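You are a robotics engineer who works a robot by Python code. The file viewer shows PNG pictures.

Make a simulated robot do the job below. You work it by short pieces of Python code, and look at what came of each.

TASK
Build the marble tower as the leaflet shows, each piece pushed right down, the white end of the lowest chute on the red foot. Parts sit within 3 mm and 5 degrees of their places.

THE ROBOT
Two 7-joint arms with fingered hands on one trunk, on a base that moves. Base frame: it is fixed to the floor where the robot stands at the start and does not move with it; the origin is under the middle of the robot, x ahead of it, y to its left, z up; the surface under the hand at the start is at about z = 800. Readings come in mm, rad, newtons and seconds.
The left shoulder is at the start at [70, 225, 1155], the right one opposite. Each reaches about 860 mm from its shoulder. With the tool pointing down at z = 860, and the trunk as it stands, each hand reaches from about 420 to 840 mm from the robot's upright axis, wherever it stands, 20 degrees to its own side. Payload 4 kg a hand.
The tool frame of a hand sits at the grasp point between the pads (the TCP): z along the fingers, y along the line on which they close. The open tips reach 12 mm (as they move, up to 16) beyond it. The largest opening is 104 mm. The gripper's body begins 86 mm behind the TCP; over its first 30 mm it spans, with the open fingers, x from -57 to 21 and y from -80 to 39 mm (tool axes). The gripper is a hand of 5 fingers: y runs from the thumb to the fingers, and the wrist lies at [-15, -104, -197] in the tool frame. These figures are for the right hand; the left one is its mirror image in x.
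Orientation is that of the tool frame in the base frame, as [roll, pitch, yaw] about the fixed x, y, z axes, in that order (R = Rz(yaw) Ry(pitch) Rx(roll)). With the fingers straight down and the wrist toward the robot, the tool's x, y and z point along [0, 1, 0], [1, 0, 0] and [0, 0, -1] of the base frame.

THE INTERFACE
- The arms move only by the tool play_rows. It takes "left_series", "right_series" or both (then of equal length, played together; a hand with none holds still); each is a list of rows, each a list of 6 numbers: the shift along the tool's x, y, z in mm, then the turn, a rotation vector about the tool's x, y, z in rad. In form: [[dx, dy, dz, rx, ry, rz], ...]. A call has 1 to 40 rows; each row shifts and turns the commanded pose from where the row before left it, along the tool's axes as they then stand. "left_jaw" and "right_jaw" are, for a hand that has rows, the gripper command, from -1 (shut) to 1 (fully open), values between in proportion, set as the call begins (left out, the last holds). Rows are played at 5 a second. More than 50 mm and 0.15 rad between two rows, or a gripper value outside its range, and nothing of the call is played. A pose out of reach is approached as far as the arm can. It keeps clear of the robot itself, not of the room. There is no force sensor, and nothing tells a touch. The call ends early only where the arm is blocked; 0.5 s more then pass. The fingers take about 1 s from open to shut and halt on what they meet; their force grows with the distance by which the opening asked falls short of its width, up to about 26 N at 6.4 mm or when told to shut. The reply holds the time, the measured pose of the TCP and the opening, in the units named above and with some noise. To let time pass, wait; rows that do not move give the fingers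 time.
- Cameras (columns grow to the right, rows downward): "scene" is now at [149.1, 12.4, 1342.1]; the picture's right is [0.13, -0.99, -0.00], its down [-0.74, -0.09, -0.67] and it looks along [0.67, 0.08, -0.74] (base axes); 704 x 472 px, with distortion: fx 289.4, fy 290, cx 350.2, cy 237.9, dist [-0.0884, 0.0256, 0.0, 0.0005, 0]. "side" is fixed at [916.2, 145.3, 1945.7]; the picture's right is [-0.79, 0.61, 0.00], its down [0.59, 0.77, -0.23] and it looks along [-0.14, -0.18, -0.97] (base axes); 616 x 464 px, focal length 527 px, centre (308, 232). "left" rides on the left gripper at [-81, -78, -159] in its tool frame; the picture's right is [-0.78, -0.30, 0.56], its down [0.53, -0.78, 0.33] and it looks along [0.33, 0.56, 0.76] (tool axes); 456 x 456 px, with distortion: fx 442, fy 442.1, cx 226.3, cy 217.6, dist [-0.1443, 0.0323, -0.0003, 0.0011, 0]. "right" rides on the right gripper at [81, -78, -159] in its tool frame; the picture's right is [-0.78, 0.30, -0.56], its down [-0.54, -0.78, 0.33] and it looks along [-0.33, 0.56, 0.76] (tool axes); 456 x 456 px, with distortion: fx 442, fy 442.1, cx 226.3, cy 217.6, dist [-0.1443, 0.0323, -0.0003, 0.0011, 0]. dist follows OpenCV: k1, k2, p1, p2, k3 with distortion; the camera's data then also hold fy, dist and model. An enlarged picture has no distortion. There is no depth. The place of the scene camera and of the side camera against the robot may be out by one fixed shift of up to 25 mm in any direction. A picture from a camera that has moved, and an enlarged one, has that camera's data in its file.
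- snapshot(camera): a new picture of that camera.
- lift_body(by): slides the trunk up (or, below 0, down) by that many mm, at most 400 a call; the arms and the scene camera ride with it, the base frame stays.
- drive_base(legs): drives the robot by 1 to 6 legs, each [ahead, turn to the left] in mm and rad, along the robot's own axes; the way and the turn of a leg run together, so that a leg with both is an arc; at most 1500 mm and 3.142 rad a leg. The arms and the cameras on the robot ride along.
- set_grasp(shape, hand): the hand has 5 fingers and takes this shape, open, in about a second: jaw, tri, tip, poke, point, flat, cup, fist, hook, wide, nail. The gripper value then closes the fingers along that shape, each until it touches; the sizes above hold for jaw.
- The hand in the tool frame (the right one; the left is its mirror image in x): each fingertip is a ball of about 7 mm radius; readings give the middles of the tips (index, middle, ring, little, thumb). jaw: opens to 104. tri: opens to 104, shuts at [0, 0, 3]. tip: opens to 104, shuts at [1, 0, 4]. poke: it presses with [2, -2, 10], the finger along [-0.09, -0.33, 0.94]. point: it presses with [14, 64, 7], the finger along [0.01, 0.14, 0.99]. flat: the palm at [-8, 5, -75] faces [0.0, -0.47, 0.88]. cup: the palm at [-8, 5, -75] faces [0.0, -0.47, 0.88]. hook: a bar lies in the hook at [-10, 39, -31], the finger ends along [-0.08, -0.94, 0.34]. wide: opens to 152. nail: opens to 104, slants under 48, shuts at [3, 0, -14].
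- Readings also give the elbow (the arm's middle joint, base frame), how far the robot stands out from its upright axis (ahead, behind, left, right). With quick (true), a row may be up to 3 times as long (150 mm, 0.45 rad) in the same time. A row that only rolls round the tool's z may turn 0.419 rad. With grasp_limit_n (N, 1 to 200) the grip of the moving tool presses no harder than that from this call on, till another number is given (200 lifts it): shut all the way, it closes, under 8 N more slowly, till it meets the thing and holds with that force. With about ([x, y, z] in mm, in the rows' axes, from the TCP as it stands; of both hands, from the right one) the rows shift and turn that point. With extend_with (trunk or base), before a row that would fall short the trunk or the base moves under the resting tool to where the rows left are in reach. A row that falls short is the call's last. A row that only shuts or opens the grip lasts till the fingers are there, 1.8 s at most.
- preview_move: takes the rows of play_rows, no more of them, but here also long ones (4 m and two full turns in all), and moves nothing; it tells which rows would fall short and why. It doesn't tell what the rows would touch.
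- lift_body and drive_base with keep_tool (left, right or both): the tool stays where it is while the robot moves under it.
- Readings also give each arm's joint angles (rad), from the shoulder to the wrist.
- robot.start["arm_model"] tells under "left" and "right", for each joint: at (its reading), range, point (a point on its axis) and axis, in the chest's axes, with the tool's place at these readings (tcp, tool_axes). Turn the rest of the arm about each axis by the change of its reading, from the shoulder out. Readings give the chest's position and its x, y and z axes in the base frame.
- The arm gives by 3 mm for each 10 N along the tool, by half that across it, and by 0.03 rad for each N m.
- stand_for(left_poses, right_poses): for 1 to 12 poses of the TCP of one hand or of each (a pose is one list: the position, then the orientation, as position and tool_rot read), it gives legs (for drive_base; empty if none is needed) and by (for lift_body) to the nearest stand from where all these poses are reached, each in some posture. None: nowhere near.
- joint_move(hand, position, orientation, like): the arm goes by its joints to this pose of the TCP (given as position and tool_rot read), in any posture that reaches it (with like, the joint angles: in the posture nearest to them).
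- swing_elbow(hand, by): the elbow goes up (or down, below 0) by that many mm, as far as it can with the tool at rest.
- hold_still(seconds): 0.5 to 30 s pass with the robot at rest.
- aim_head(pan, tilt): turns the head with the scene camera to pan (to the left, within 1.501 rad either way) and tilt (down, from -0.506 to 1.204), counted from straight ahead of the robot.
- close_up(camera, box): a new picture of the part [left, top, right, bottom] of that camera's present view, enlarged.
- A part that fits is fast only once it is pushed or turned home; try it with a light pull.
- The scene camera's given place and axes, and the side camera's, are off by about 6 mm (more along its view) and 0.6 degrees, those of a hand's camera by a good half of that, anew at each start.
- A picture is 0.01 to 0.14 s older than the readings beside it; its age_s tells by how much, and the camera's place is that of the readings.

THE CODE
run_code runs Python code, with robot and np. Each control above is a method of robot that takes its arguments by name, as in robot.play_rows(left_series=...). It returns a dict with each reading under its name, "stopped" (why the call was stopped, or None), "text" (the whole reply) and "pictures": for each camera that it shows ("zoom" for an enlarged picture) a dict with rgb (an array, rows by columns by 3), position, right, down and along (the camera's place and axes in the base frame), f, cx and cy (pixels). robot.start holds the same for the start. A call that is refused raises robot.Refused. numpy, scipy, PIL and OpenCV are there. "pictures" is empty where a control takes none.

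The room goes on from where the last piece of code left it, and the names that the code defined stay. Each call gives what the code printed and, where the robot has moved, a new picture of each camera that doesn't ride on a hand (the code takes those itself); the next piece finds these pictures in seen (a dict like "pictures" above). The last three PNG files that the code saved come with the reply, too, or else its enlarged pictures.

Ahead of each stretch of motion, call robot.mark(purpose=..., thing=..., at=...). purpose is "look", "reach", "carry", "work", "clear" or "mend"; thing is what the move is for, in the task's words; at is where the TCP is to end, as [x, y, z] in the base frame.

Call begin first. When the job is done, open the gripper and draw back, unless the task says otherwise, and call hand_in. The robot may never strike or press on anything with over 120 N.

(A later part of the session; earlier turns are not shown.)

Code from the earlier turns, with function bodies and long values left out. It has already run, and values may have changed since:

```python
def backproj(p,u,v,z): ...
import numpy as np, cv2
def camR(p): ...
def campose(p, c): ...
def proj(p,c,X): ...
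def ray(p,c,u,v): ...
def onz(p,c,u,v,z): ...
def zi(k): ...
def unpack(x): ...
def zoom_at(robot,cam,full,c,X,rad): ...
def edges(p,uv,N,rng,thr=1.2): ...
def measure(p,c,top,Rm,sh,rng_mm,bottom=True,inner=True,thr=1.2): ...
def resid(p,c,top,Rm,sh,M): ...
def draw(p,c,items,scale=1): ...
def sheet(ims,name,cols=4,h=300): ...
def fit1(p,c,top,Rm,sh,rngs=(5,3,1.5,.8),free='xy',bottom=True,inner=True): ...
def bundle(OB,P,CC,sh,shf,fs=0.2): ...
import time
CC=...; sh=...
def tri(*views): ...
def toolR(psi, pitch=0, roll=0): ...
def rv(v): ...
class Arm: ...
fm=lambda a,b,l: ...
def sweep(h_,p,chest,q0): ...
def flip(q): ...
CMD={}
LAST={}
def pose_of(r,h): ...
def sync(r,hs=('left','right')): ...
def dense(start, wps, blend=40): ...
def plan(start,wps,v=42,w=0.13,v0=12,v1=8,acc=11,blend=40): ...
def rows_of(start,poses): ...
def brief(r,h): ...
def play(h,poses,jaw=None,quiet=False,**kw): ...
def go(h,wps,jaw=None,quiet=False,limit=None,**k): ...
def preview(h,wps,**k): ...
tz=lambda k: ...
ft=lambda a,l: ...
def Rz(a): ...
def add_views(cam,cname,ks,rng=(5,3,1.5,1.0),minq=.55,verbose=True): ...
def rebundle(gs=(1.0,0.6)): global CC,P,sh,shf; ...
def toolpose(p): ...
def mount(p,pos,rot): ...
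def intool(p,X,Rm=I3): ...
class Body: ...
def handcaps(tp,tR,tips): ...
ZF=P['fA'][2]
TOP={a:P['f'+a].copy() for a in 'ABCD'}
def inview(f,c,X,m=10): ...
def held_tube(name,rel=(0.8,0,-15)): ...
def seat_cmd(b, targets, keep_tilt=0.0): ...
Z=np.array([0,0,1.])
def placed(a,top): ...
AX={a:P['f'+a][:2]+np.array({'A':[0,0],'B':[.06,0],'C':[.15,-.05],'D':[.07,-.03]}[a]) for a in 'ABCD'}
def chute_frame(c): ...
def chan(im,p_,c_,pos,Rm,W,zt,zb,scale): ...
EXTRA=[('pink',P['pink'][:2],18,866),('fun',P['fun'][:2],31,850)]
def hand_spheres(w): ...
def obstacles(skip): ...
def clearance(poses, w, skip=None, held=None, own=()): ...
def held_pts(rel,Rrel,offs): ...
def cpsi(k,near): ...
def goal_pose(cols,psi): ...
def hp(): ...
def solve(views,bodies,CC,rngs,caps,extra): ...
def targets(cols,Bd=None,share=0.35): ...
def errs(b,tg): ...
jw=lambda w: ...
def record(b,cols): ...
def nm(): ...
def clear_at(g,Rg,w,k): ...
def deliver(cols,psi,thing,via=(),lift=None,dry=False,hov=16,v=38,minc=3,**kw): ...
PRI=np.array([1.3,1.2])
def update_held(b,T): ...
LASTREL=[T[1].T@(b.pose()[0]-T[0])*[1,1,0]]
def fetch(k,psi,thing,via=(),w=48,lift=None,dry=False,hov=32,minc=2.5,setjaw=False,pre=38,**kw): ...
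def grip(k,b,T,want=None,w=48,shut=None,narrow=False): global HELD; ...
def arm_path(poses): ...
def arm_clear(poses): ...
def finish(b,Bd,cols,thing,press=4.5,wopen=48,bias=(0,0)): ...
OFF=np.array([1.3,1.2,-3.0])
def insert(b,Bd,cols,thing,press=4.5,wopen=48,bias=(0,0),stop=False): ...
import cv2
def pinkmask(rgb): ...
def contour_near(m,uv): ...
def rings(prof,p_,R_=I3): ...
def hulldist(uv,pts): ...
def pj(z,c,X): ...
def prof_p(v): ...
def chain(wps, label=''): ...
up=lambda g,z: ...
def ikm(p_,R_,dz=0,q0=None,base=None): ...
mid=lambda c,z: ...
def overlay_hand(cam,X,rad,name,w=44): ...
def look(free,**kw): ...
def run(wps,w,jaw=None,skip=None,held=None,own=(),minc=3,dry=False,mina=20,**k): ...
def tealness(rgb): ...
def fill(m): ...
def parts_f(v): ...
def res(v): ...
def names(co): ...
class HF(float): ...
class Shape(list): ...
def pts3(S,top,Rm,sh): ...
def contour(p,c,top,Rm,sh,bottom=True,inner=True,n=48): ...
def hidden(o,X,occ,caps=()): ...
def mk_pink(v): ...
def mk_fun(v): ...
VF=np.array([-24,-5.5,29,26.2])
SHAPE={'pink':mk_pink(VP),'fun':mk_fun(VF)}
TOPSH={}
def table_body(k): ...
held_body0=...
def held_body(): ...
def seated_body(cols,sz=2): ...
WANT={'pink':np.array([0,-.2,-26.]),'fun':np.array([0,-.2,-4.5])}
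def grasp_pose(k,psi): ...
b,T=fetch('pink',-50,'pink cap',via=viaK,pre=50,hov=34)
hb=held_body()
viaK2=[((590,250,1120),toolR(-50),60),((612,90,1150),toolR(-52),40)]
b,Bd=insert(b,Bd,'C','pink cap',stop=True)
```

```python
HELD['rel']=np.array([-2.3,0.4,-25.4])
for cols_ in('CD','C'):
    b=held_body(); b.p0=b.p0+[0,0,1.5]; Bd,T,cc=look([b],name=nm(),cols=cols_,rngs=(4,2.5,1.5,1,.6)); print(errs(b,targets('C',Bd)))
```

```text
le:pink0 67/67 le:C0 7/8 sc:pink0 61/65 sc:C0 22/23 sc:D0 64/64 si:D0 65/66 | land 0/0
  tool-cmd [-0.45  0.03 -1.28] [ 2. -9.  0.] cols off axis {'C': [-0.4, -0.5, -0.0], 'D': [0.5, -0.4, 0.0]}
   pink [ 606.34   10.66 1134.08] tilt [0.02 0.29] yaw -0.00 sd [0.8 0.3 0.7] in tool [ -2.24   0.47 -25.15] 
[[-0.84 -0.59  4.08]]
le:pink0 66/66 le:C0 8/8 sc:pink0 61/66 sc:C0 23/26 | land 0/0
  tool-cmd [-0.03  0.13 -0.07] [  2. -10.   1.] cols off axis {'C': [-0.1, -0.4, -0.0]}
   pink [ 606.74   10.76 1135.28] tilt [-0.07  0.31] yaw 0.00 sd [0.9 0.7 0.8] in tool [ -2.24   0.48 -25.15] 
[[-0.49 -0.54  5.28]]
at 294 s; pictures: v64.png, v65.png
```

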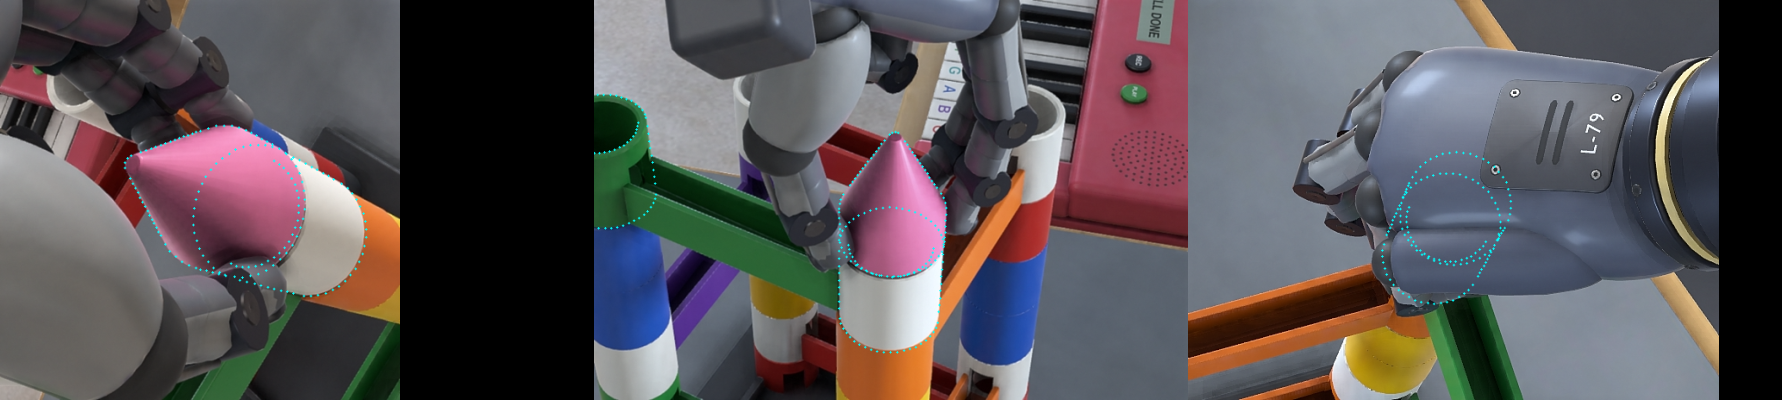

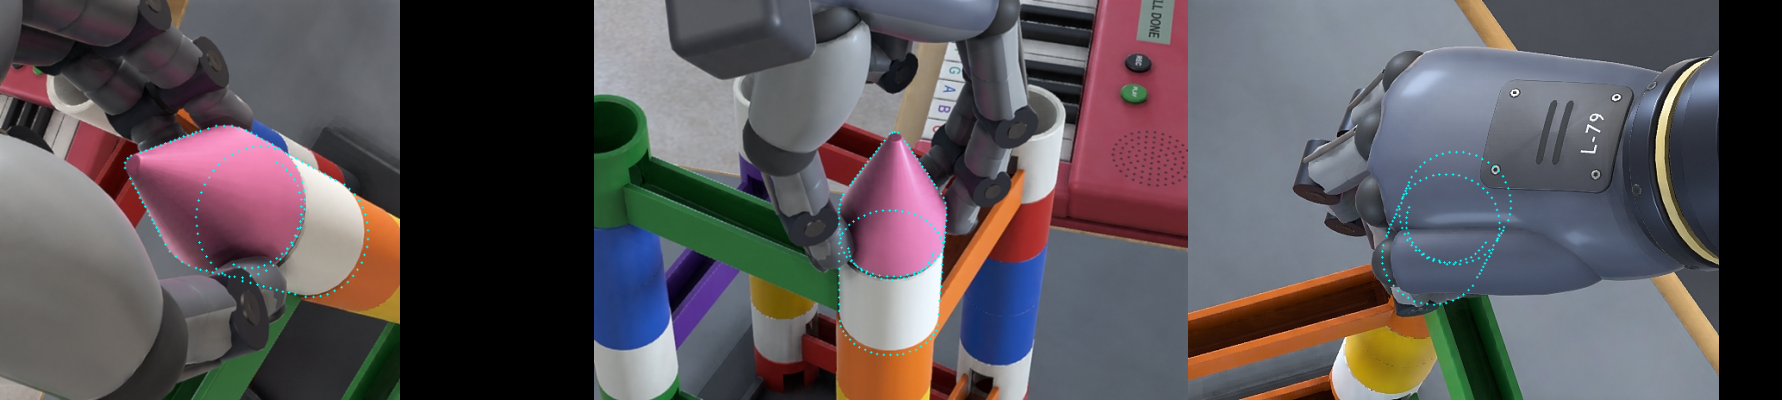

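```python
LOOKKW={}
if 'look1' not in globals(): look1=look
def look(free,**kw): return look1(free,**{**LOOKKW,**kw})
LOOKKW.update(cols='CD',rngs=(4,2.5,1.5,1,.6))
b=held_body(); b.p0=b.p0+[0,0,1.5]; Bd,T,cc=look([b],name=None); update_held(b,T); e=errs(b,targets('C',Bd)); print(e)
assert 3<e[0,2]<5.3 and np.abs(e[0,:2]).max()<1.4
HELD['off'][:2]=PRI+0.4*(HELD['off'][:2]-PRI); HELD['rel'][0]=-0.8
b,Bd,T=finish(b,Bd,'C','pink cap',press=4.0)
```

```text
le:pink0 67/67 le:C0 7/8 sc:pink0 61/65 sc:C0 22/23 sc:D0 64/64 si:D0 65/66 | land 0/0
  tool-cmd [-0.45  0.03 -1.28] [ 2. -9.  0.] cols off axis {'C': [-0.4, -0.5, -0.0], 'D': [0.5, -0.4, 0.0]}
   pink [ 606.34   10.65 1134.08] tilt [0.02 0.29] yaw -0.00 sd [0.8 0.3 0.7] in tool [ -2.24   0.47 -25.15] 
[[-0.84 -0.59  4.08]]
t 295.0 left [ 608.5   12.  1106.2] off [ 0.22 -0.4   4.13] mrad [ -1.7 -13.2  -2.6] w 27.3 q [ 1.39  1.2  -1.2   2.27  1.37 -1.18  0.52] elb [ 492.  405. 1241.] 
le:pink0 72/75 le:C0 18/19 sc:pink0 69/73 sc:C0 29/31 sc:D0 64/65 si:D0 64/66 | land 0/0
  tool-cmd [ 1.25  1.08 -3.13] [ 1. -8. -3.] cols off axis {'C': [-1.7, -0.5, -0.1], 'D': [0.3, -0.2, 0.2]}
   pink [ 607.22   11.82 1131.14] tilt [-1.35  0.34] yaw 0.00 sd [0.6 0.3 0.6] in tool [ -3.82  -0.11 -32.1 ] 
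  RESULT off axis [[0.77, 0.37, 1.12]]
at 296 s; pictures: scene, side, v66.png
```

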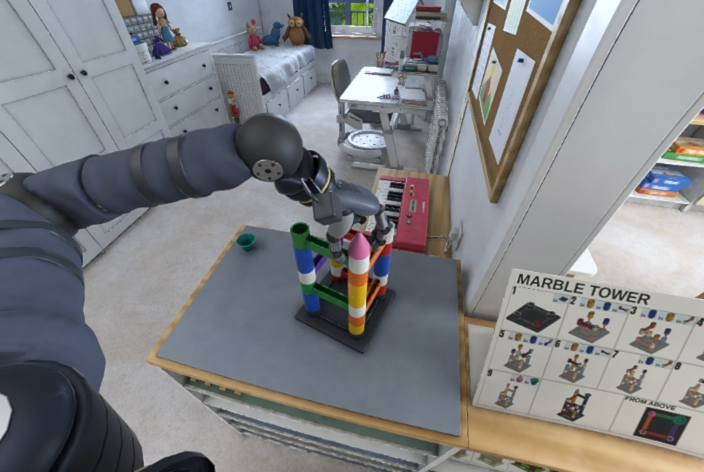

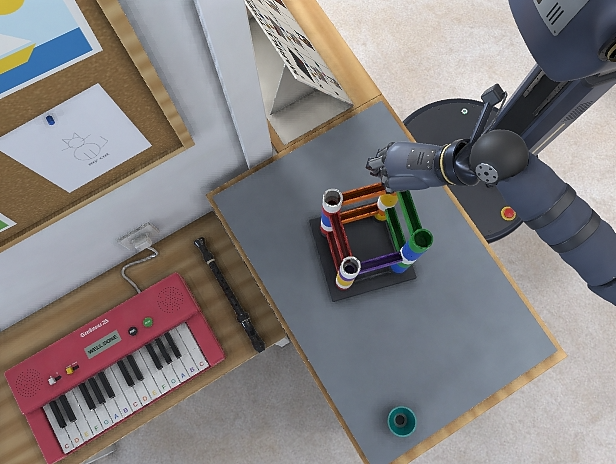

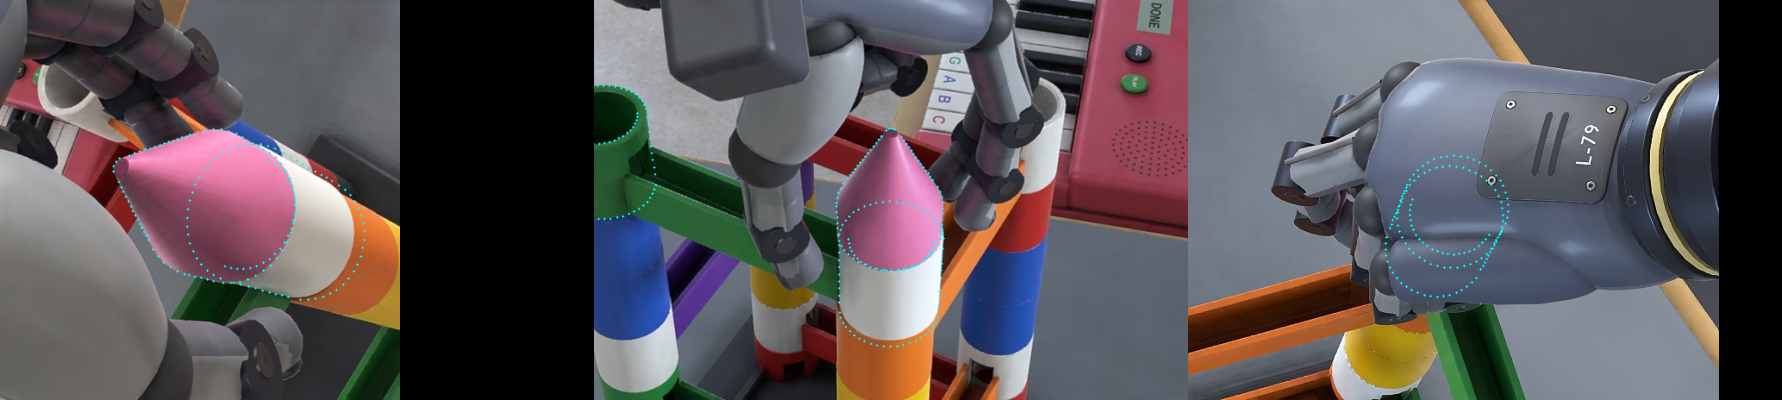

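```python
LOOKKW.clear()
def colbody(a,lev,nme=None,**kw): return Body(nme or a+str(lev),np.r_[AX[a],ZF+36*lev],**{**dict(sp=(1.5,1.5,1.0),sr=(.02,.02,1e-4),shape=sh,inner=False),**kw})
bp=colbody('C',8,'pink',shape=SHAPE['pink']); bs=[bp,colbody('C',7),colbody('C',6),colbody('C',5,sp=(.7,.7,.2),sr=(.003,.003,1e-4))]
Bd,T,cc=look(bs,name=nm(),cols='AD',rngs=(3,2,1.5,1,.6))
for b_ in bs: print(b_.name,(b_.pose()[0]-b_.p0).round(2))
```

```text
le:pink0 73/75 le:C70 38/38 le:C60 30/33 le:C50 24/25 le:A0 9/11 sc:pink0 71/73 sc:C70 40/40 sc:C60 26/29 sc:A0 3/7 sc:C50 23/24 sc:D0 63/65 si:C60 9/17 si:C50 9/15 si:A0 49/49 si:D0 65/66 | land 0/0
  tool-cmd [ 0.39  1.07 -3.11] [ 2. -4. -2.] cols off axis {'A': [0.4, 0.9, -0.1], 'D': [0.2, -0.3, -0.0]}
   pink [ 606.67   11.76 1131.01] tilt [-1.    0.28] yaw 0.00 sd [0.4 0.3 0.4] in tool [ -3.69   0.03 -31.95] 
   C7 [ 607.52   10.9  1094.22] tilt [-0.07  0.2 ] yaw 0.00 sd [0.5 0.2 0.5] in tool [-2.3   1.39  4.81] 
   C6 [ 607.24   12.04 1058.35] tilt [-0.34  0.21] yaw 0.00 sd [0.5 0.2 0.4] in tool [-0.66  0.47 40.65] 
   C5 [ 607.22   12.07 1022.03] tilt [ 0.   -0.02] yaw 0.00 sd [0.2 0.2 0.2] in tool [ 0.54  0.6  76.96] 
pink [-0.63  0.52  0.98]
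C7 [ 0.23 -0.34  0.2 ]
C6 [-0.06  0.8   0.32]
C5 [-0.08  0.83 -0.  ]
at 296 s; pictures: v67.png
```

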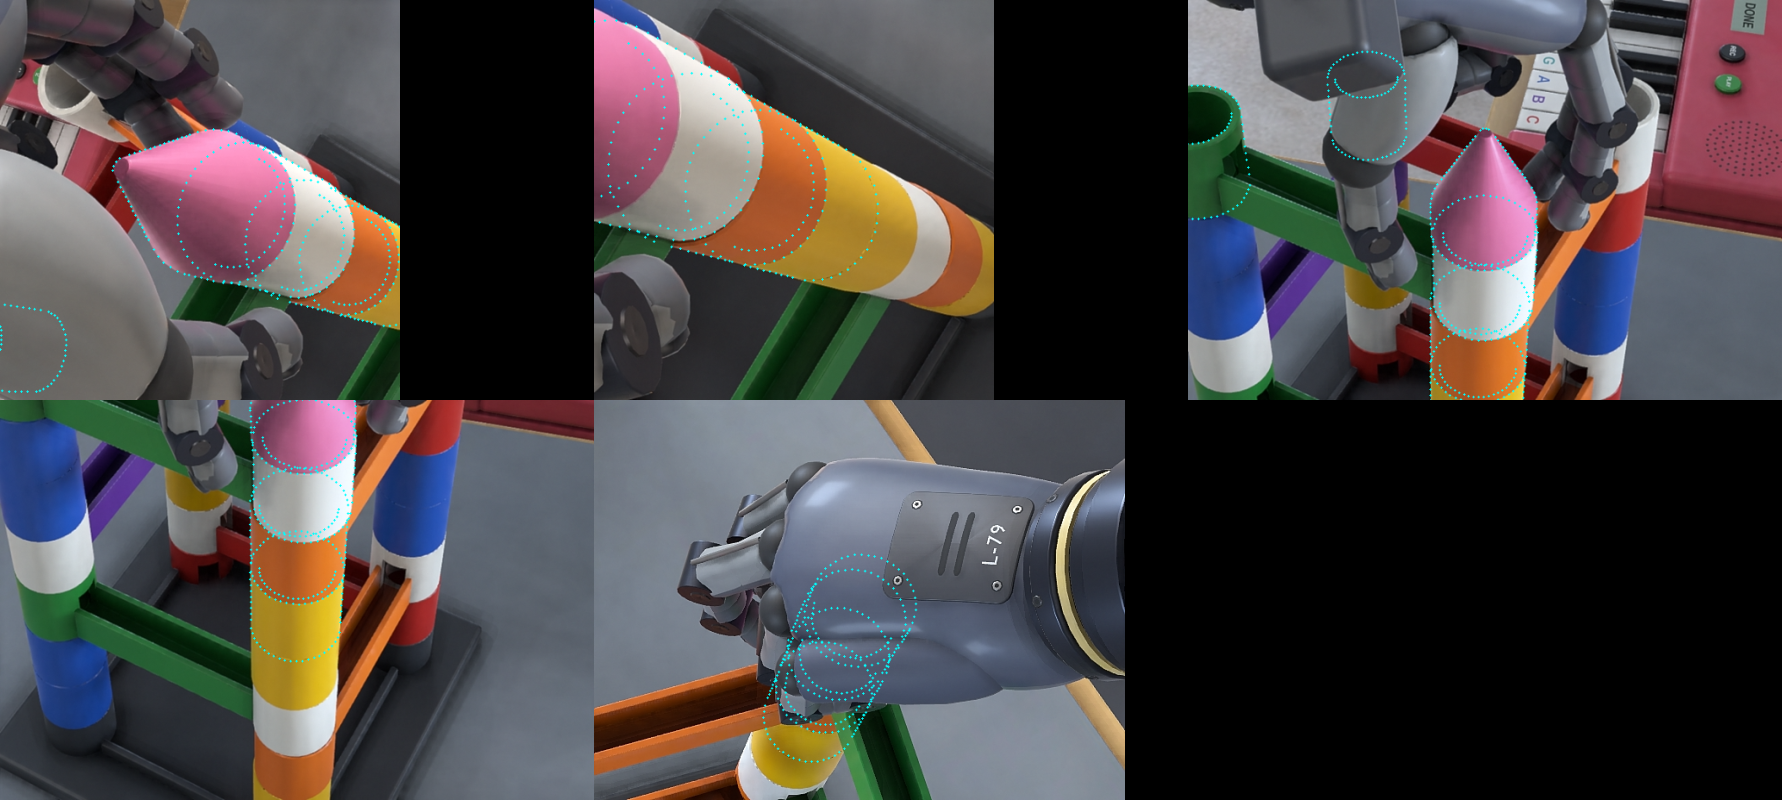

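```python
TOPSH['C']=SHAPE['pink']; TOP['C'][:2]=bp.pose()[0][:2]; EXTRA.append(('tipC',TOP['C'][:2].copy(),8,1141))
WANT['fun']=np.array([0,-.2,-4.0]); LASTREL[0]=np.array([-3.0,0,0])
viaF=[((760,255,1160),toolR(-25),90),((846,366,960),toolR(-6),50)]
fetch('fun',-5,'funnel',w=74,via=viaF,hov=22,pre=30,dry=True)
b,T=fetch('fun',-5,'funnel',w=74,via=viaF,hov=22,pre=30,setjaw=True)
```

```text
at grasp [(153.2, 'D', 1), (161.5, 'ch7', 1), (163.1, 'ch4', 2)]
19 rows, clearance [(16.5, 'C', 1), (18.4, 'tipC', 1), (31.5, 'ch7', 1), (54.1, 'ch6', 1)] arm ((156, 'C', 0), array([ 1.01,  1.26, -1.43,  1.12,  1.49, -0.5 ,  0.17]), array([ 465.,  423., 1196.]))
at grasp [(153.2, 'D', 1), (161.5, 'ch7', 1), (163.1, 'ch4', 2)]
19 rows, clearance [(16.5, 'C', 1), (18.4, 'tipC', 1), (31.5, 'ch7', 1), (54.1, 'ch6', 1)] arm ((156, 'C', 0), array([ 1.01,  1.26, -1.43,  1.12,  1.49, -0.5 ,  0.17]), array([ 465.,  423., 1196.]))
t 300.7 left [851.7 369.4 870. ] off [ 3.24  0.32 -0.03] mrad [ 1.8 -2.8 -5.5] w 74.3 q [ 0.99  1.26 -1.4   1.1   1.49 -0.51  0.15] elb [ 468.  423. 1190.] 
le:fun0 46/74 sc:fun0 108/134 sc:A0 63/66 sc:C0 66/72 sc:D0 65/66 sc:B0 66/66 si:fun0 56/56 si:A0 49/49 si:B0 49/49 si:C0 58/58 si:D0 64/66 | land 0/0
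  tool-cmd [  6.99   5.27 -10.84] [-2. -2. -2.] cols off axis {'A': [0.4, 1.0, -0.1], 'B': [0.2, 0.9, -0.0], 'C': [-0.2, 0.4, 0.2], 'D': [0.0, -0.3, -0.2]}
   fun [849.56 370.26 849.07] tilt [-0.01 -0.01] yaw -0.00 sd [0.2 0.2 0.1] in tool [-4.58 -5.52 10.12]
at 301 s; pictures: scene, side, v68.png
```

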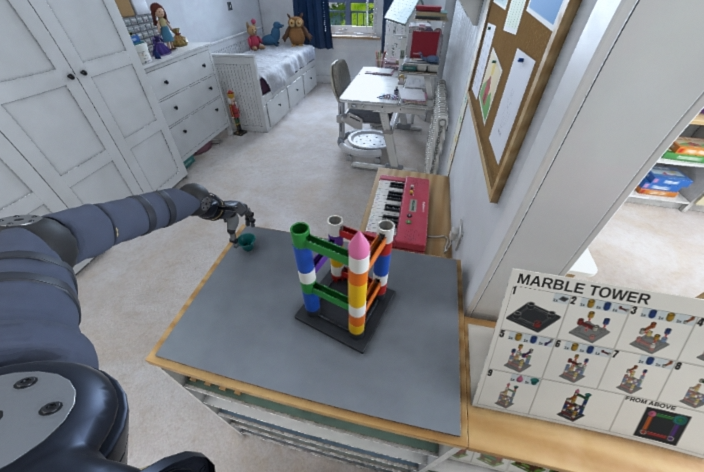

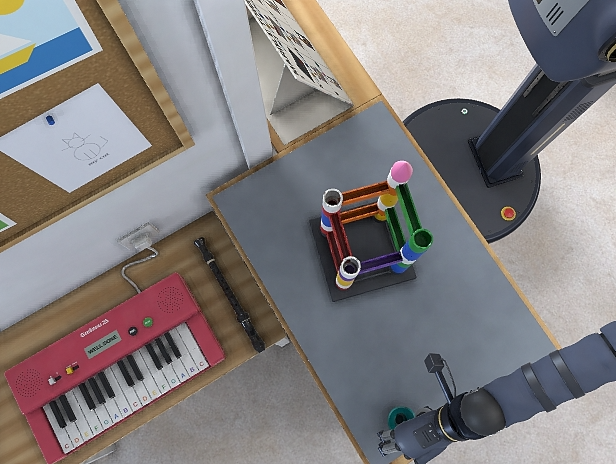

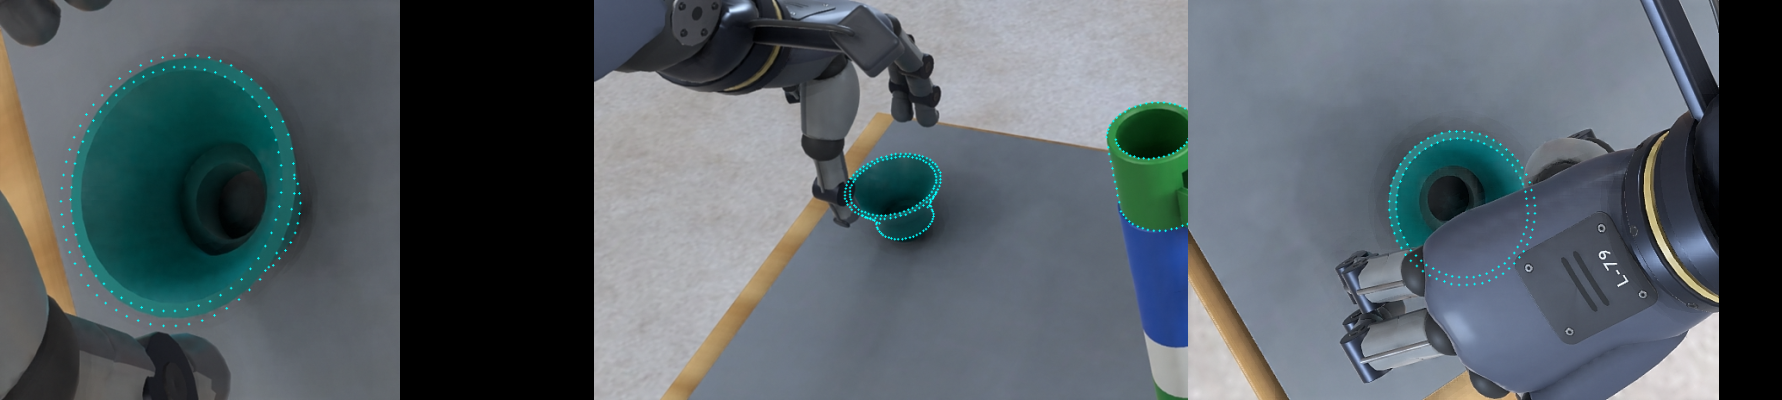

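```python
if 'measure_0' not in globals(): measure_0=measure
FUN_OUT=mk_fun(VF); FUN_OUT.verts=[3,5]; FUN_OUT.creases=[5]
def tealpic(p):
    if 'tealp' not in p:
        a=cv2.GaussianBlur(p['rgb'].astype(np.float32),(0,0),0.8); R_,G_,B_=a[...,0],a[...,1],a[...,2]
        t=np.clip((G_-R_)/(G_+R_+10)/0.2,0,1)*np.clip((B_/(G_+1)-0.6)/0.2,0,1)*np.clip((1.4-B_/(G_+1))/0.2,0,1)
        q=dict(p); q['lab']=np.repeat(cv2.GaussianBlur(t,(0,0),1.2)[...,None]*14,3,2); p['tealp']=q
    return p['tealp']
def measure(p,c,top,Rm,sh,rng_mm,bottom=True,inner=True,thr=1.2):
    if sh is SHAPE['fun'] and rng_mm>1.4: return measure_0(tealpic(p),c,top,Rm,FUN_OUT,rng_mm,bottom,inner,2.5)
    return measure_0(p,c,top,Rm,sh,rng_mm,bottom,inner,thr)
b=table_body('fun'); Bd,T,cc=look([b],name=nm())
```

```text
le:fun0 122/122 sc:fun0 108/131 sc:A0 63/66 sc:C0 66/72 sc:D0 65/66 sc:B0 66/66 si:fun0 54/54 si:A0 49/49 si:B0 49/49 si:C0 58/58 si:D0 64/66 | land 0/0
  tool-cmd [ 3.9   3.48 -2.95] [ 3.  0. -2.] cols off axis {'A': [0.4, 1.0, -0.1], 'B': [0.2, 1.0, -0.0], 'C': [-0.2, 0.4, 0.3], 'D': [0.0, -0.3, -0.2]}
   fun [849.56 370.29 849.04] tilt [-0.01 -0.01] yaw -0.00 sd [0.2 0.2 0.1] in tool [-2.56 -2.58 18.04]
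at 301 s; pictures: v69.png
```

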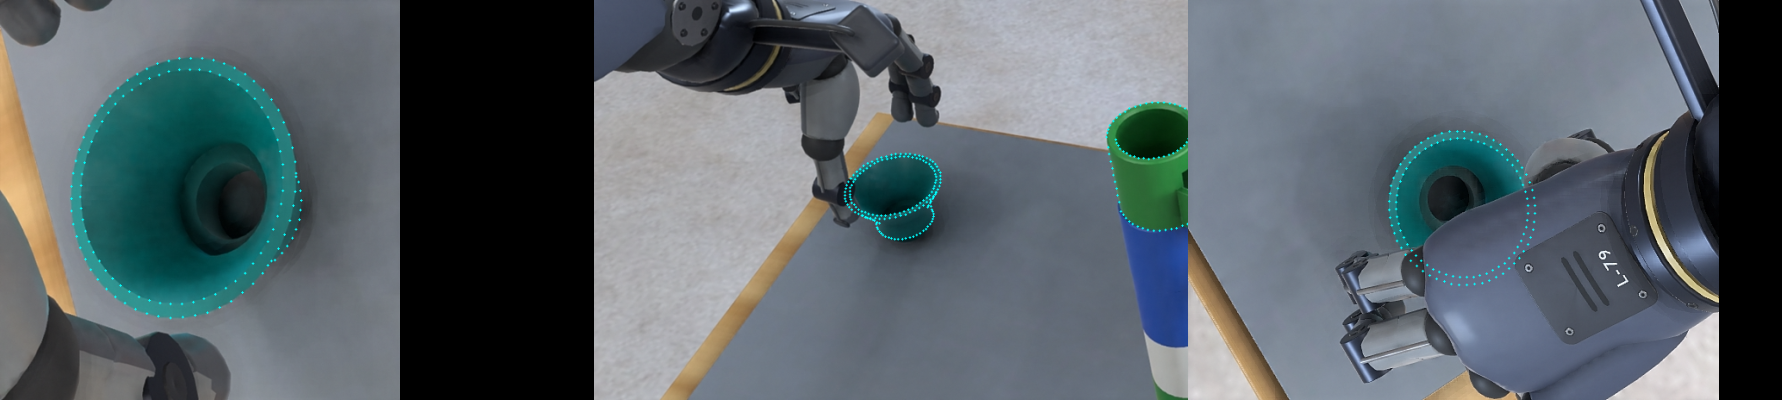

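```python
print(LAST['r']['left_fingertips'])
r=grip('fun',b,T,want=(0,-.2,-4.0),w=74,shut=49)
EXTRA[:]=[e for e in EXTRA if e[0]!='fun']
hb=held_body(); Bd,T2,cc=look([hb],name=nm())
```

```text
[[-9.2, 43.9, 4.4], [9.5, 44.2, 3.9], [25.3, -6.9, -56.8], [35.7, -7.8, -61.6], [0.6, -45.6, 3.0]]
grip clearance [(151.6, 'D', 3), (159.9, 'ch7', 3), (161.6, 'ch4', 3)]
t 303.1 left [847.5 369.3 846.6] off [ 0.34  1.37 -1.39] mrad [ 1.8 -2.8 -5.5] w 35.7 q [ 0.95  1.23 -1.4   1.07  1.5  -0.46  0.14] elb [ 468.  417. 1181.] 
  tips [[-8.7, 26.5, 3.6], [9.3, 21.6, 2.9], [0.1, -21.4, 2.2]]
Traceback (most recent call last):
  File "code145", line 2, in <module>
    r=grip('fun',b,T,want=(0,-.2,-4.0),w=74,shut=49)
  File "code72", line 12, in grip
    assert r['left_width']>shut-0.3,'nothing held?'
           ^^^^^^^^^^^^^^^^^^^^^^^^
AssertionError: nothing held?
at 303 s; pictures: scene, side
```

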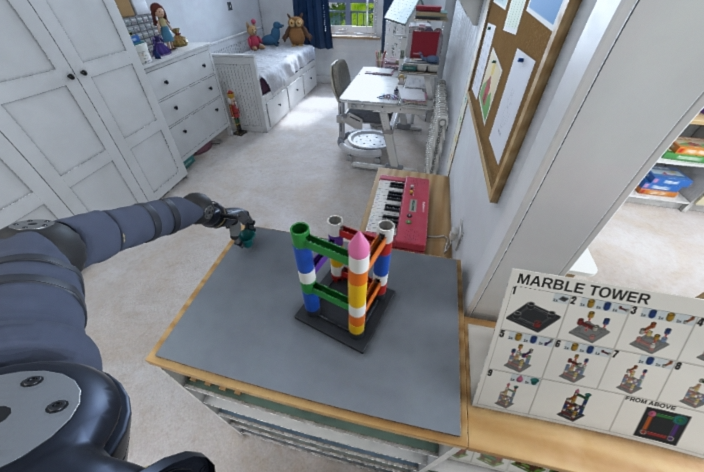

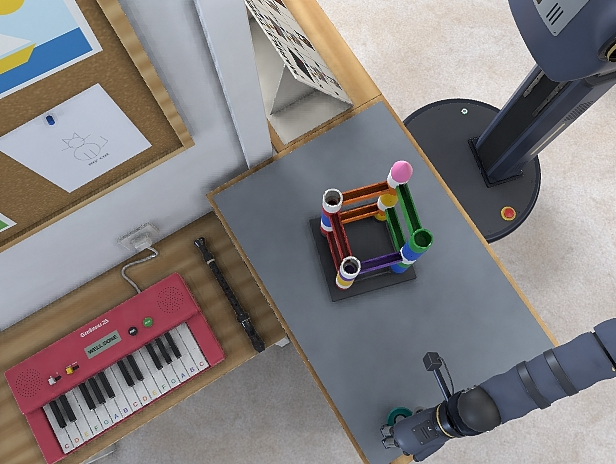

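```python
print(jw(49),jw(48),jw(74)); print(LAST['r']['text'][:1500])
F={c:robot.snapshot(camera=c)['pictures'][c] for c in('scene','side','left')}
X=np.array([849.5,370,838.]); ims=[zoom_at(robot,c,F[c],CC[c],X,50)['rgb'] for c in('left','scene','side')]
sheet(ims,'fg2.png',cols=3,h=600)
```

```text
-0.05769230769230771 -0.07692307692307687 0.42307692307692313
time_s: 303.1
left_position: [847.5, 369.3, 846.6]
left_tool_rot: [3.139, -0.002, 1.478]
left_width: 35.7
left_shape: tri
left_fingertips: [[-8.7, 26.5, 3.6], [9.3, 21.6, 2.9], [23.7, -7.1, -60.9], [35.2, -7.0, -66.9], [0.1, -21.4, 2.2]]
left_joint angles: [0.948, 1.229, -1.401, 1.068, 1.497, -0.459, 0.141]
left_elbow: [468.2, 417.1, 1181.1]
right_position: [374.3, -497.8, 1065.3]
right_tool_rot: [3.141, -0.007, 1.054]
right_width: 103.7
right_shape: jaw
right_fingertips: [[5.7, 57.9, 3.5], [-11.1, 58.8, 3.6], [-27.4, 59.0, 0.4], [-43.3, 56.8, -18.8], [0.1, -59.2, 2.5]]
right_joint angles: [0.754, 1.761, -0.796, 2.433, -2.066, 1.073, -2.066]
right_elbow: [-17.0, -556.0, 1302.0]
left joints allow a turn about the tool's z of: [0.0, 0.0]
trunk travel left (down, up): [-750.0, 190.0]
robot x, y, heading: [122.5, -21.1, -0.344]
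stands out: [609.0, 270.0, 678.0, 625.0]
chest position: [122.2, -21.0, 1254.7]
chest axes: [[0.9411, -0.3381, -0.0001], [0.3381, 0.9411, -0.0001], [0.0001, 0.0, 1.0]]
head pan, tilt: [0.468, 0.782]
at 303 s; pictures: none, as the robot has not moved
```

View /workdir/runs/start0/fg2.png

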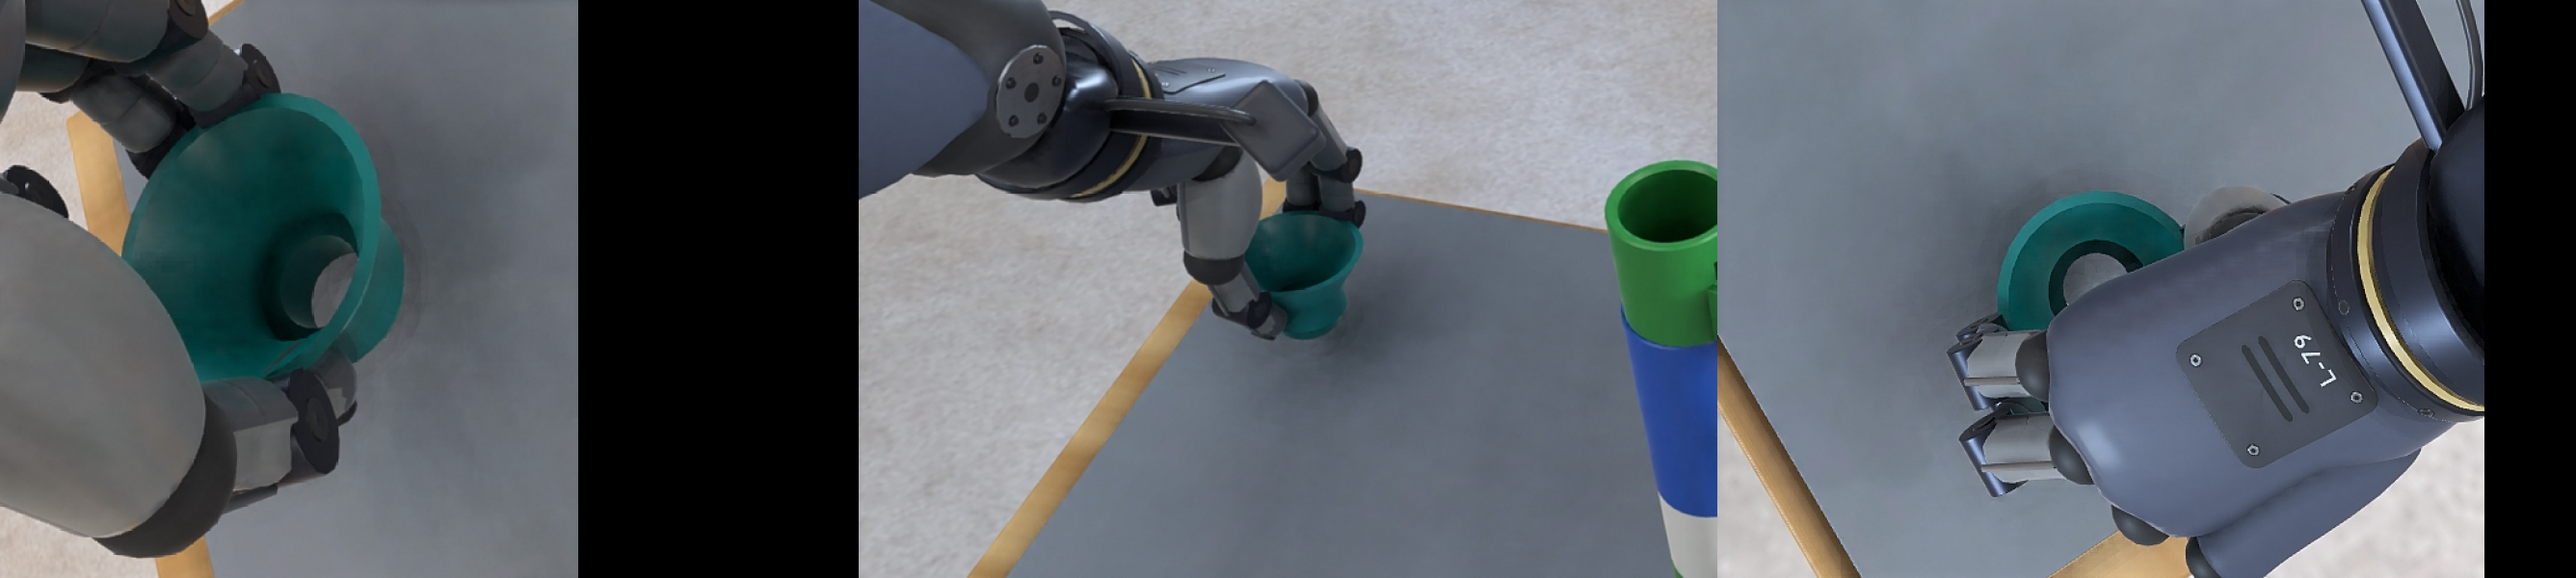

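```python
HELD=dict(k='fun',rel=np.array([0,0,-20.]),R=CMD['left'][1].T,offs=((0,0,0),),w=38)
EXTRA[:]=[e for e in EXTRA if e[0]!='fun']
def held_body():
    b=held_body0(); b.sh=SHAPE.get(HELD['k'],sh)
    if HELD['k']=='fun': b.R0=CMD['left'][1]@HELD['R']; b.sig[3:5]=0.12
    return b
hb=held_body(); hb.starts=[np.r_[0,0,dz,0,0,0] for dz in(0,-4,4)]; Bd,T2,cc=look([hb],name=nm(),rngs=(8,6,4,2.5,1.5,1,.6)); update_held(hb,T2)
time.sleep(1.5)
hb=held_body(); Bd,T2,cc=look([hb],name=nm()); print(T2[1].T@hb.pose()[1][:,2])
```

```text
le:fun0 92/95 sc:fun0 60/73 sc:A0 64/66 sc:C0 67/73 sc:D0 65/65 sc:B0 66/66 si:fun0 41/41 si:A0 49/49 si:B0 67/67 si:C0 58/58 si:D0 64/66 | land 0/0
  tool-cmd [ 2.    3.64 -2.78] [ 6. -3. -2.] cols off axis {'A': [0.4, 1.0, -0.0], 'B': [0.2, 0.9, -0.0], 'C': [-0.2, 0.4, 0.2], 'D': [0.1, -0.3, -0.1]}
   fun [852.93 367.99 864.42] tilt [ 4.78 -1.98] yaw 0.08 sd [0.2 0.2 0.7] in tool [ -3.11   4.13 -19.23] 
le:fun0 90/93 sc:fun0 64/73 sc:A0 64/65 sc:C0 67/73 sc:D0 65/66 sc:B0 65/65 si:fun0 41/41 si:A0 49/49 si:B0 67/67 si:C0 58/58 si:D0 64/66 | land 0/0
  tool-cmd [ 2.03  3.65 -2.76] [ 6. -3. -2.] cols off axis {'A': [0.4, 1.0, -0.0], 'B': [0.2, 0.9, -0.0], 'C': [-0.2, 0.4, 0.2], 'D': [0.1, -0.3, -0.1]}
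   fun [852.94 367.95 864.55] tilt [ 4.94 -2.04] yaw 0.21 sd [0.2 0.2 0.7] in tool [ -3.16   4.1  -19.33] 
[-0.02  0.09 -1.  ]
at 303 s; pictures: v70.png, v71.png
```

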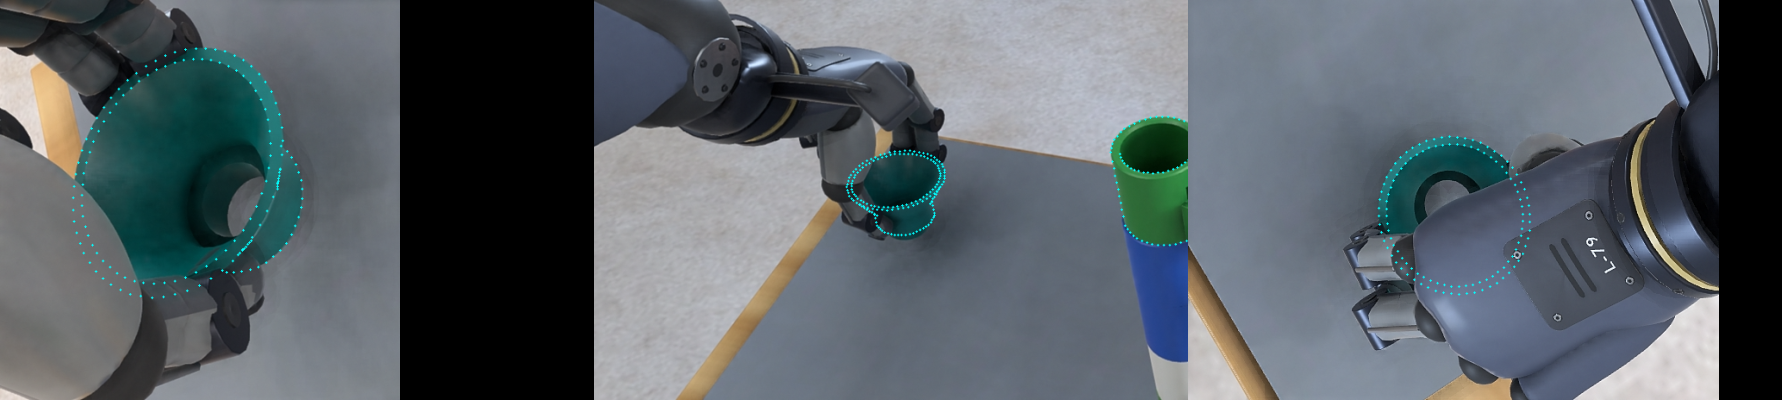

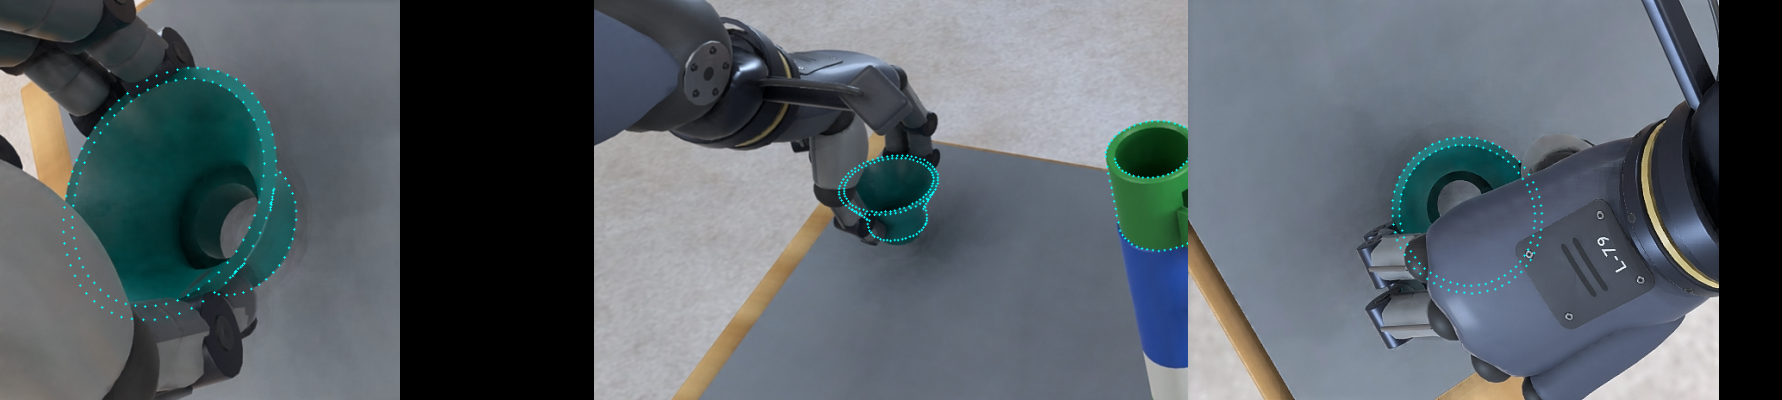

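```python
update_held(hb,T2)
if 'goal_pose0' not in globals(): goal_pose0=goal_pose
def goal_pose(cols,psi):
    R_=toolR(psi); a=R_@HELD['R'][:,2]; ax=np.cross(a,Z); R_=rv(ax/np.linalg.norm(ax)*np.arccos(a[2]))@R_
    return np.r_[AX[cols],TOP[cols][2]+36]-R_@HELD['rel']-OFF,R_
TOP['D'][:2]=AX['D']+[0.1,-0.3]
gD=goal_pose('D',-46); print(ikm(gD[0]+Z*40,gD[1]))
viaF2=[((790,300,1150),toolR(-25),90)]
b,Bd=deliver('D',-46,'funnel',lift=905,via=viaF2,v=32,minc=8,hov=17)
print(T2[1].T@hb.pose()[1][:,2],HELD['R'][:,2])
```

```text
(array([ 0.86,  1.52, -0.54,  2.18,  1.6 , -1.13,  0.22]), np.float64(0.34), 4, np.float64(0.0))
19 rows, clearance [(11.0, 'held:D', 19), (25.8, 'D', 19), (26.5, 'held:ch7', 19), (43.2, 'ch7', 19)] arm ((198, 'D', 18), array([ 1.37,  1.56, -1.15,  2.2 ,  1.57, -1.03,  0.22]), array([ 397.,  470., 1259.]))
   on the way [(36.5, 'held:D', 16), (53.5, 'held:ch7', 16), (55.3, 'D', 16), (72.5, 'ch7', 16)]
t 307.3 left [ 649.3  128.8 1128.3] off [-1.96  3.21 -2.05] mrad [ 2.8  0.7 -0. ] w 39.6 q [ 1.24  1.57 -1.02  2.2   1.58 -1.02  0.21] elb [ 394.  472. 1262.] 
le:fun0 102/112 le:D0 32/35 le:B0 64/66 le:C0 68/73 sc:fun0 137/149 sc:A0 59/63 sc:D0 44/49 sc:B0 62/65 sc:C0 66/73 si:fun0 8/10 si:A0 49/49 si:B0 66/66 si:C0 58/58 | land 0/0
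  tool-cmd [-0.59  3.83 -1.64] [ 6.  1. -3.] cols off axis {'A': [0.4, 1.0, -0.1], 'B': [0.2, 1.0, -0.1], 'C': [-0.2, 0.4, 0.3], 'D': [0.1, -0.4, -0.1]}
   fun [ 648.57  127.86 1147.94] tilt [1.34 1.22] yaw -40.79 sd [0.2 0.2 0.2] in tool [ -2.93   1.33 -19.14] 
[[-4.51  4.01 18.01]]
[-0.02  0.09 -1.  ] [ 0.01  0.09 -1.  ]
at 307 s; pictures: scene, side, v72.png
```

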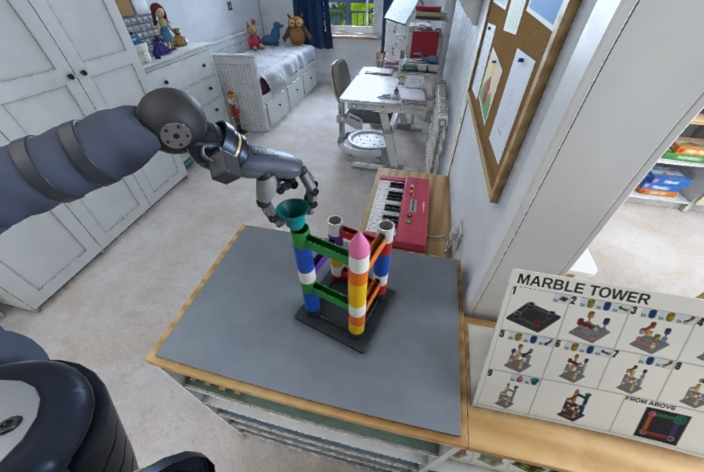

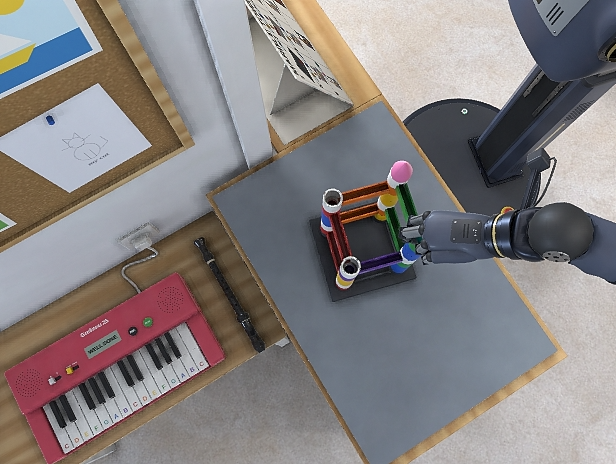

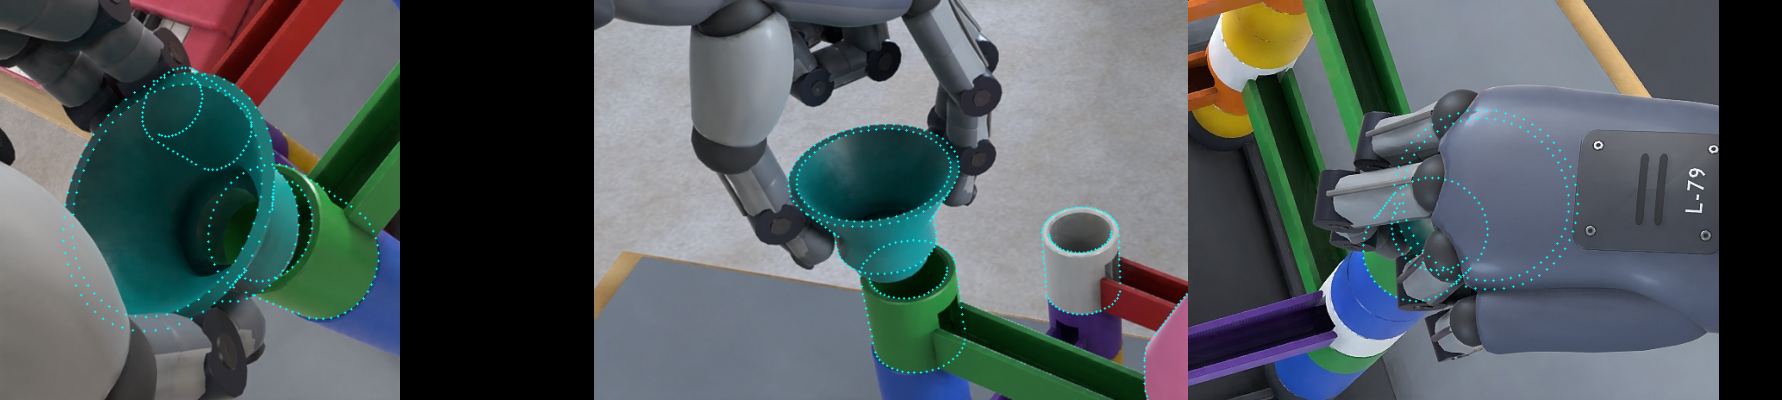

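```python
print(LAST['r']['left_fingertips'])
time.sleep(1.0)
r=robot.snapshot(camera='left'); print(r.get('time_s'),r.get('left_width'),r.get('left_fingertips'))
b=held_body(); Bd,T,cc=look([b],name=None); update_held(b,T); print(errs(b,targets('D',Bd)))
```

```text
[[-8.2, 26.0, 3.6], [8.8, 25.1, 2.9], [25.2, -6.6, -56.2], [36.2, -8.2, -62.6], [0.7, -27.3, 2.9]]
None None None
le:fun0 101/112 le:D0 32/34 le:B0 64/66 le:C0 68/73 sc:fun0 134/148 sc:A0 56/64 sc:D0 44/50 sc:B0 63/65 sc:C0 66/73 si:fun0 9/11 si:A0 49/49 si:B0 66/66 si:C0 58/58 | land 0/0
  tool-cmd [-0.61  3.82 -1.61] [ 6.  0. -3.] cols off axis {'A': [0.4, 1.0, -0.1], 'B': [0.2, 1.0, -0.1], 'C': [-0.2, 0.4, 0.3], 'D': [0.1, -0.4, -0.1]}
   fun [ 648.49  127.86 1148.02] tilt [1.32 1.2 ] yaw -40.64 sd [0.2 0.2 0.2] in tool [ -2.97   1.28 -19.2 ] 
[[-4.58  4.01 18.1 ]]
at 307 s; pictures: 2590_zoom.png, 2591_zoom.png, 2592_zoom.png
```

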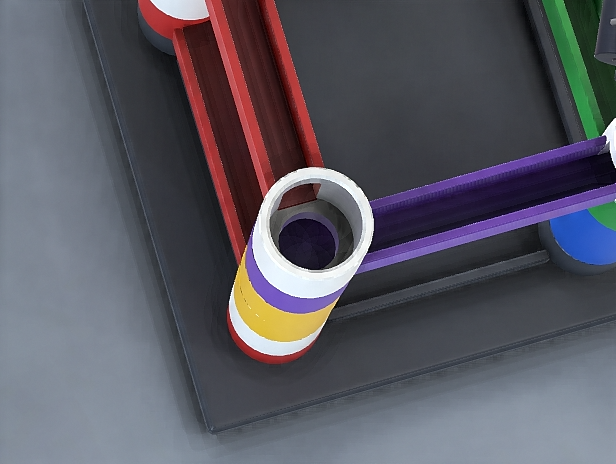

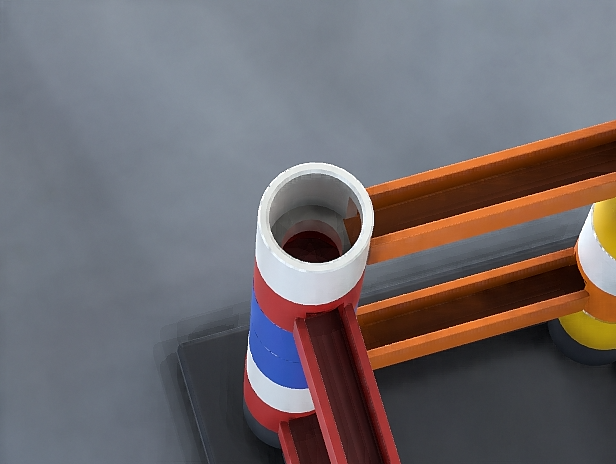

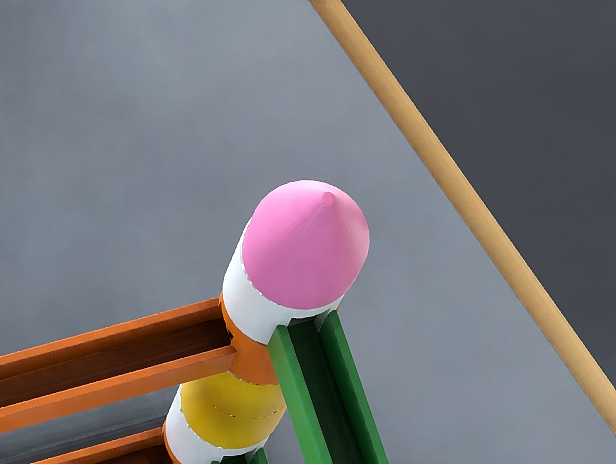

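```python
tg=targets('D',Bd); ps,Rs=seat_cmd(b,tg); ps[:2]-=0.5*(PRI-HELD['off'][:2])
robot.mark(purpose='work',thing='funnel',at=list(ps))
r=go('left',[(ps+Z*11,Rs)],v=6,w=0.04,v0=4,v1=3); print(r['left_fingertips']); time.sleep(0.25)
b=held_body(); Bd,T,cc=look([b],name=nm()); update_held(b,T); print(errs(b,targets('D',Bd)))
```

```text
t 308.2 left [ 655.8  124.2 1123.3] off [1.33 1.7  0.01] mrad [-0.3 -3.4 -2. ] w 39.6 q [ 1.22  1.55 -1.03  2.21  1.51 -1.01  0.24] elb [ 401.  468. 1256.] 
[[-8.2, 26.0, 3.6], [8.8, 25.1, 2.9], [25.2, -6.6, -56.2], [36.2, -8.2, -62.6], [0.7, -27.3, 2.9]]
le:fun0 95/109 le:D0 15/27 le:B0 66/66 le:C0 65/73 sc:fun0 53/84 sc:A0 61/64 sc:D0 2/21 sc:B0 64/65 sc:C0 67/73 si:fun0 9/12 si:A0 49/49 si:B0 48/48 si:C0 58/58 | land 0/0
  tool-cmd [ 0.61  3.01 -2.52] [-3. -3.  2.] cols off axis {'A': [0.3, 0.9, -0.2], 'B': [0.1, 1.0, -0.1], 'C': [-0.4, 0.4, 0.2], 'D': [2.4, -0.3, 0.2]}
   fun [ 652.48  123.75 1139.94] tilt [0.15 0.83] yaw -40.50 sd [0.2 0.2 0.3] in tool [ -2.9    1.3  -19.16] 
[[-1.33  0.18  9.76]]
at 308 s; pictures: scene, side, v73.png
```

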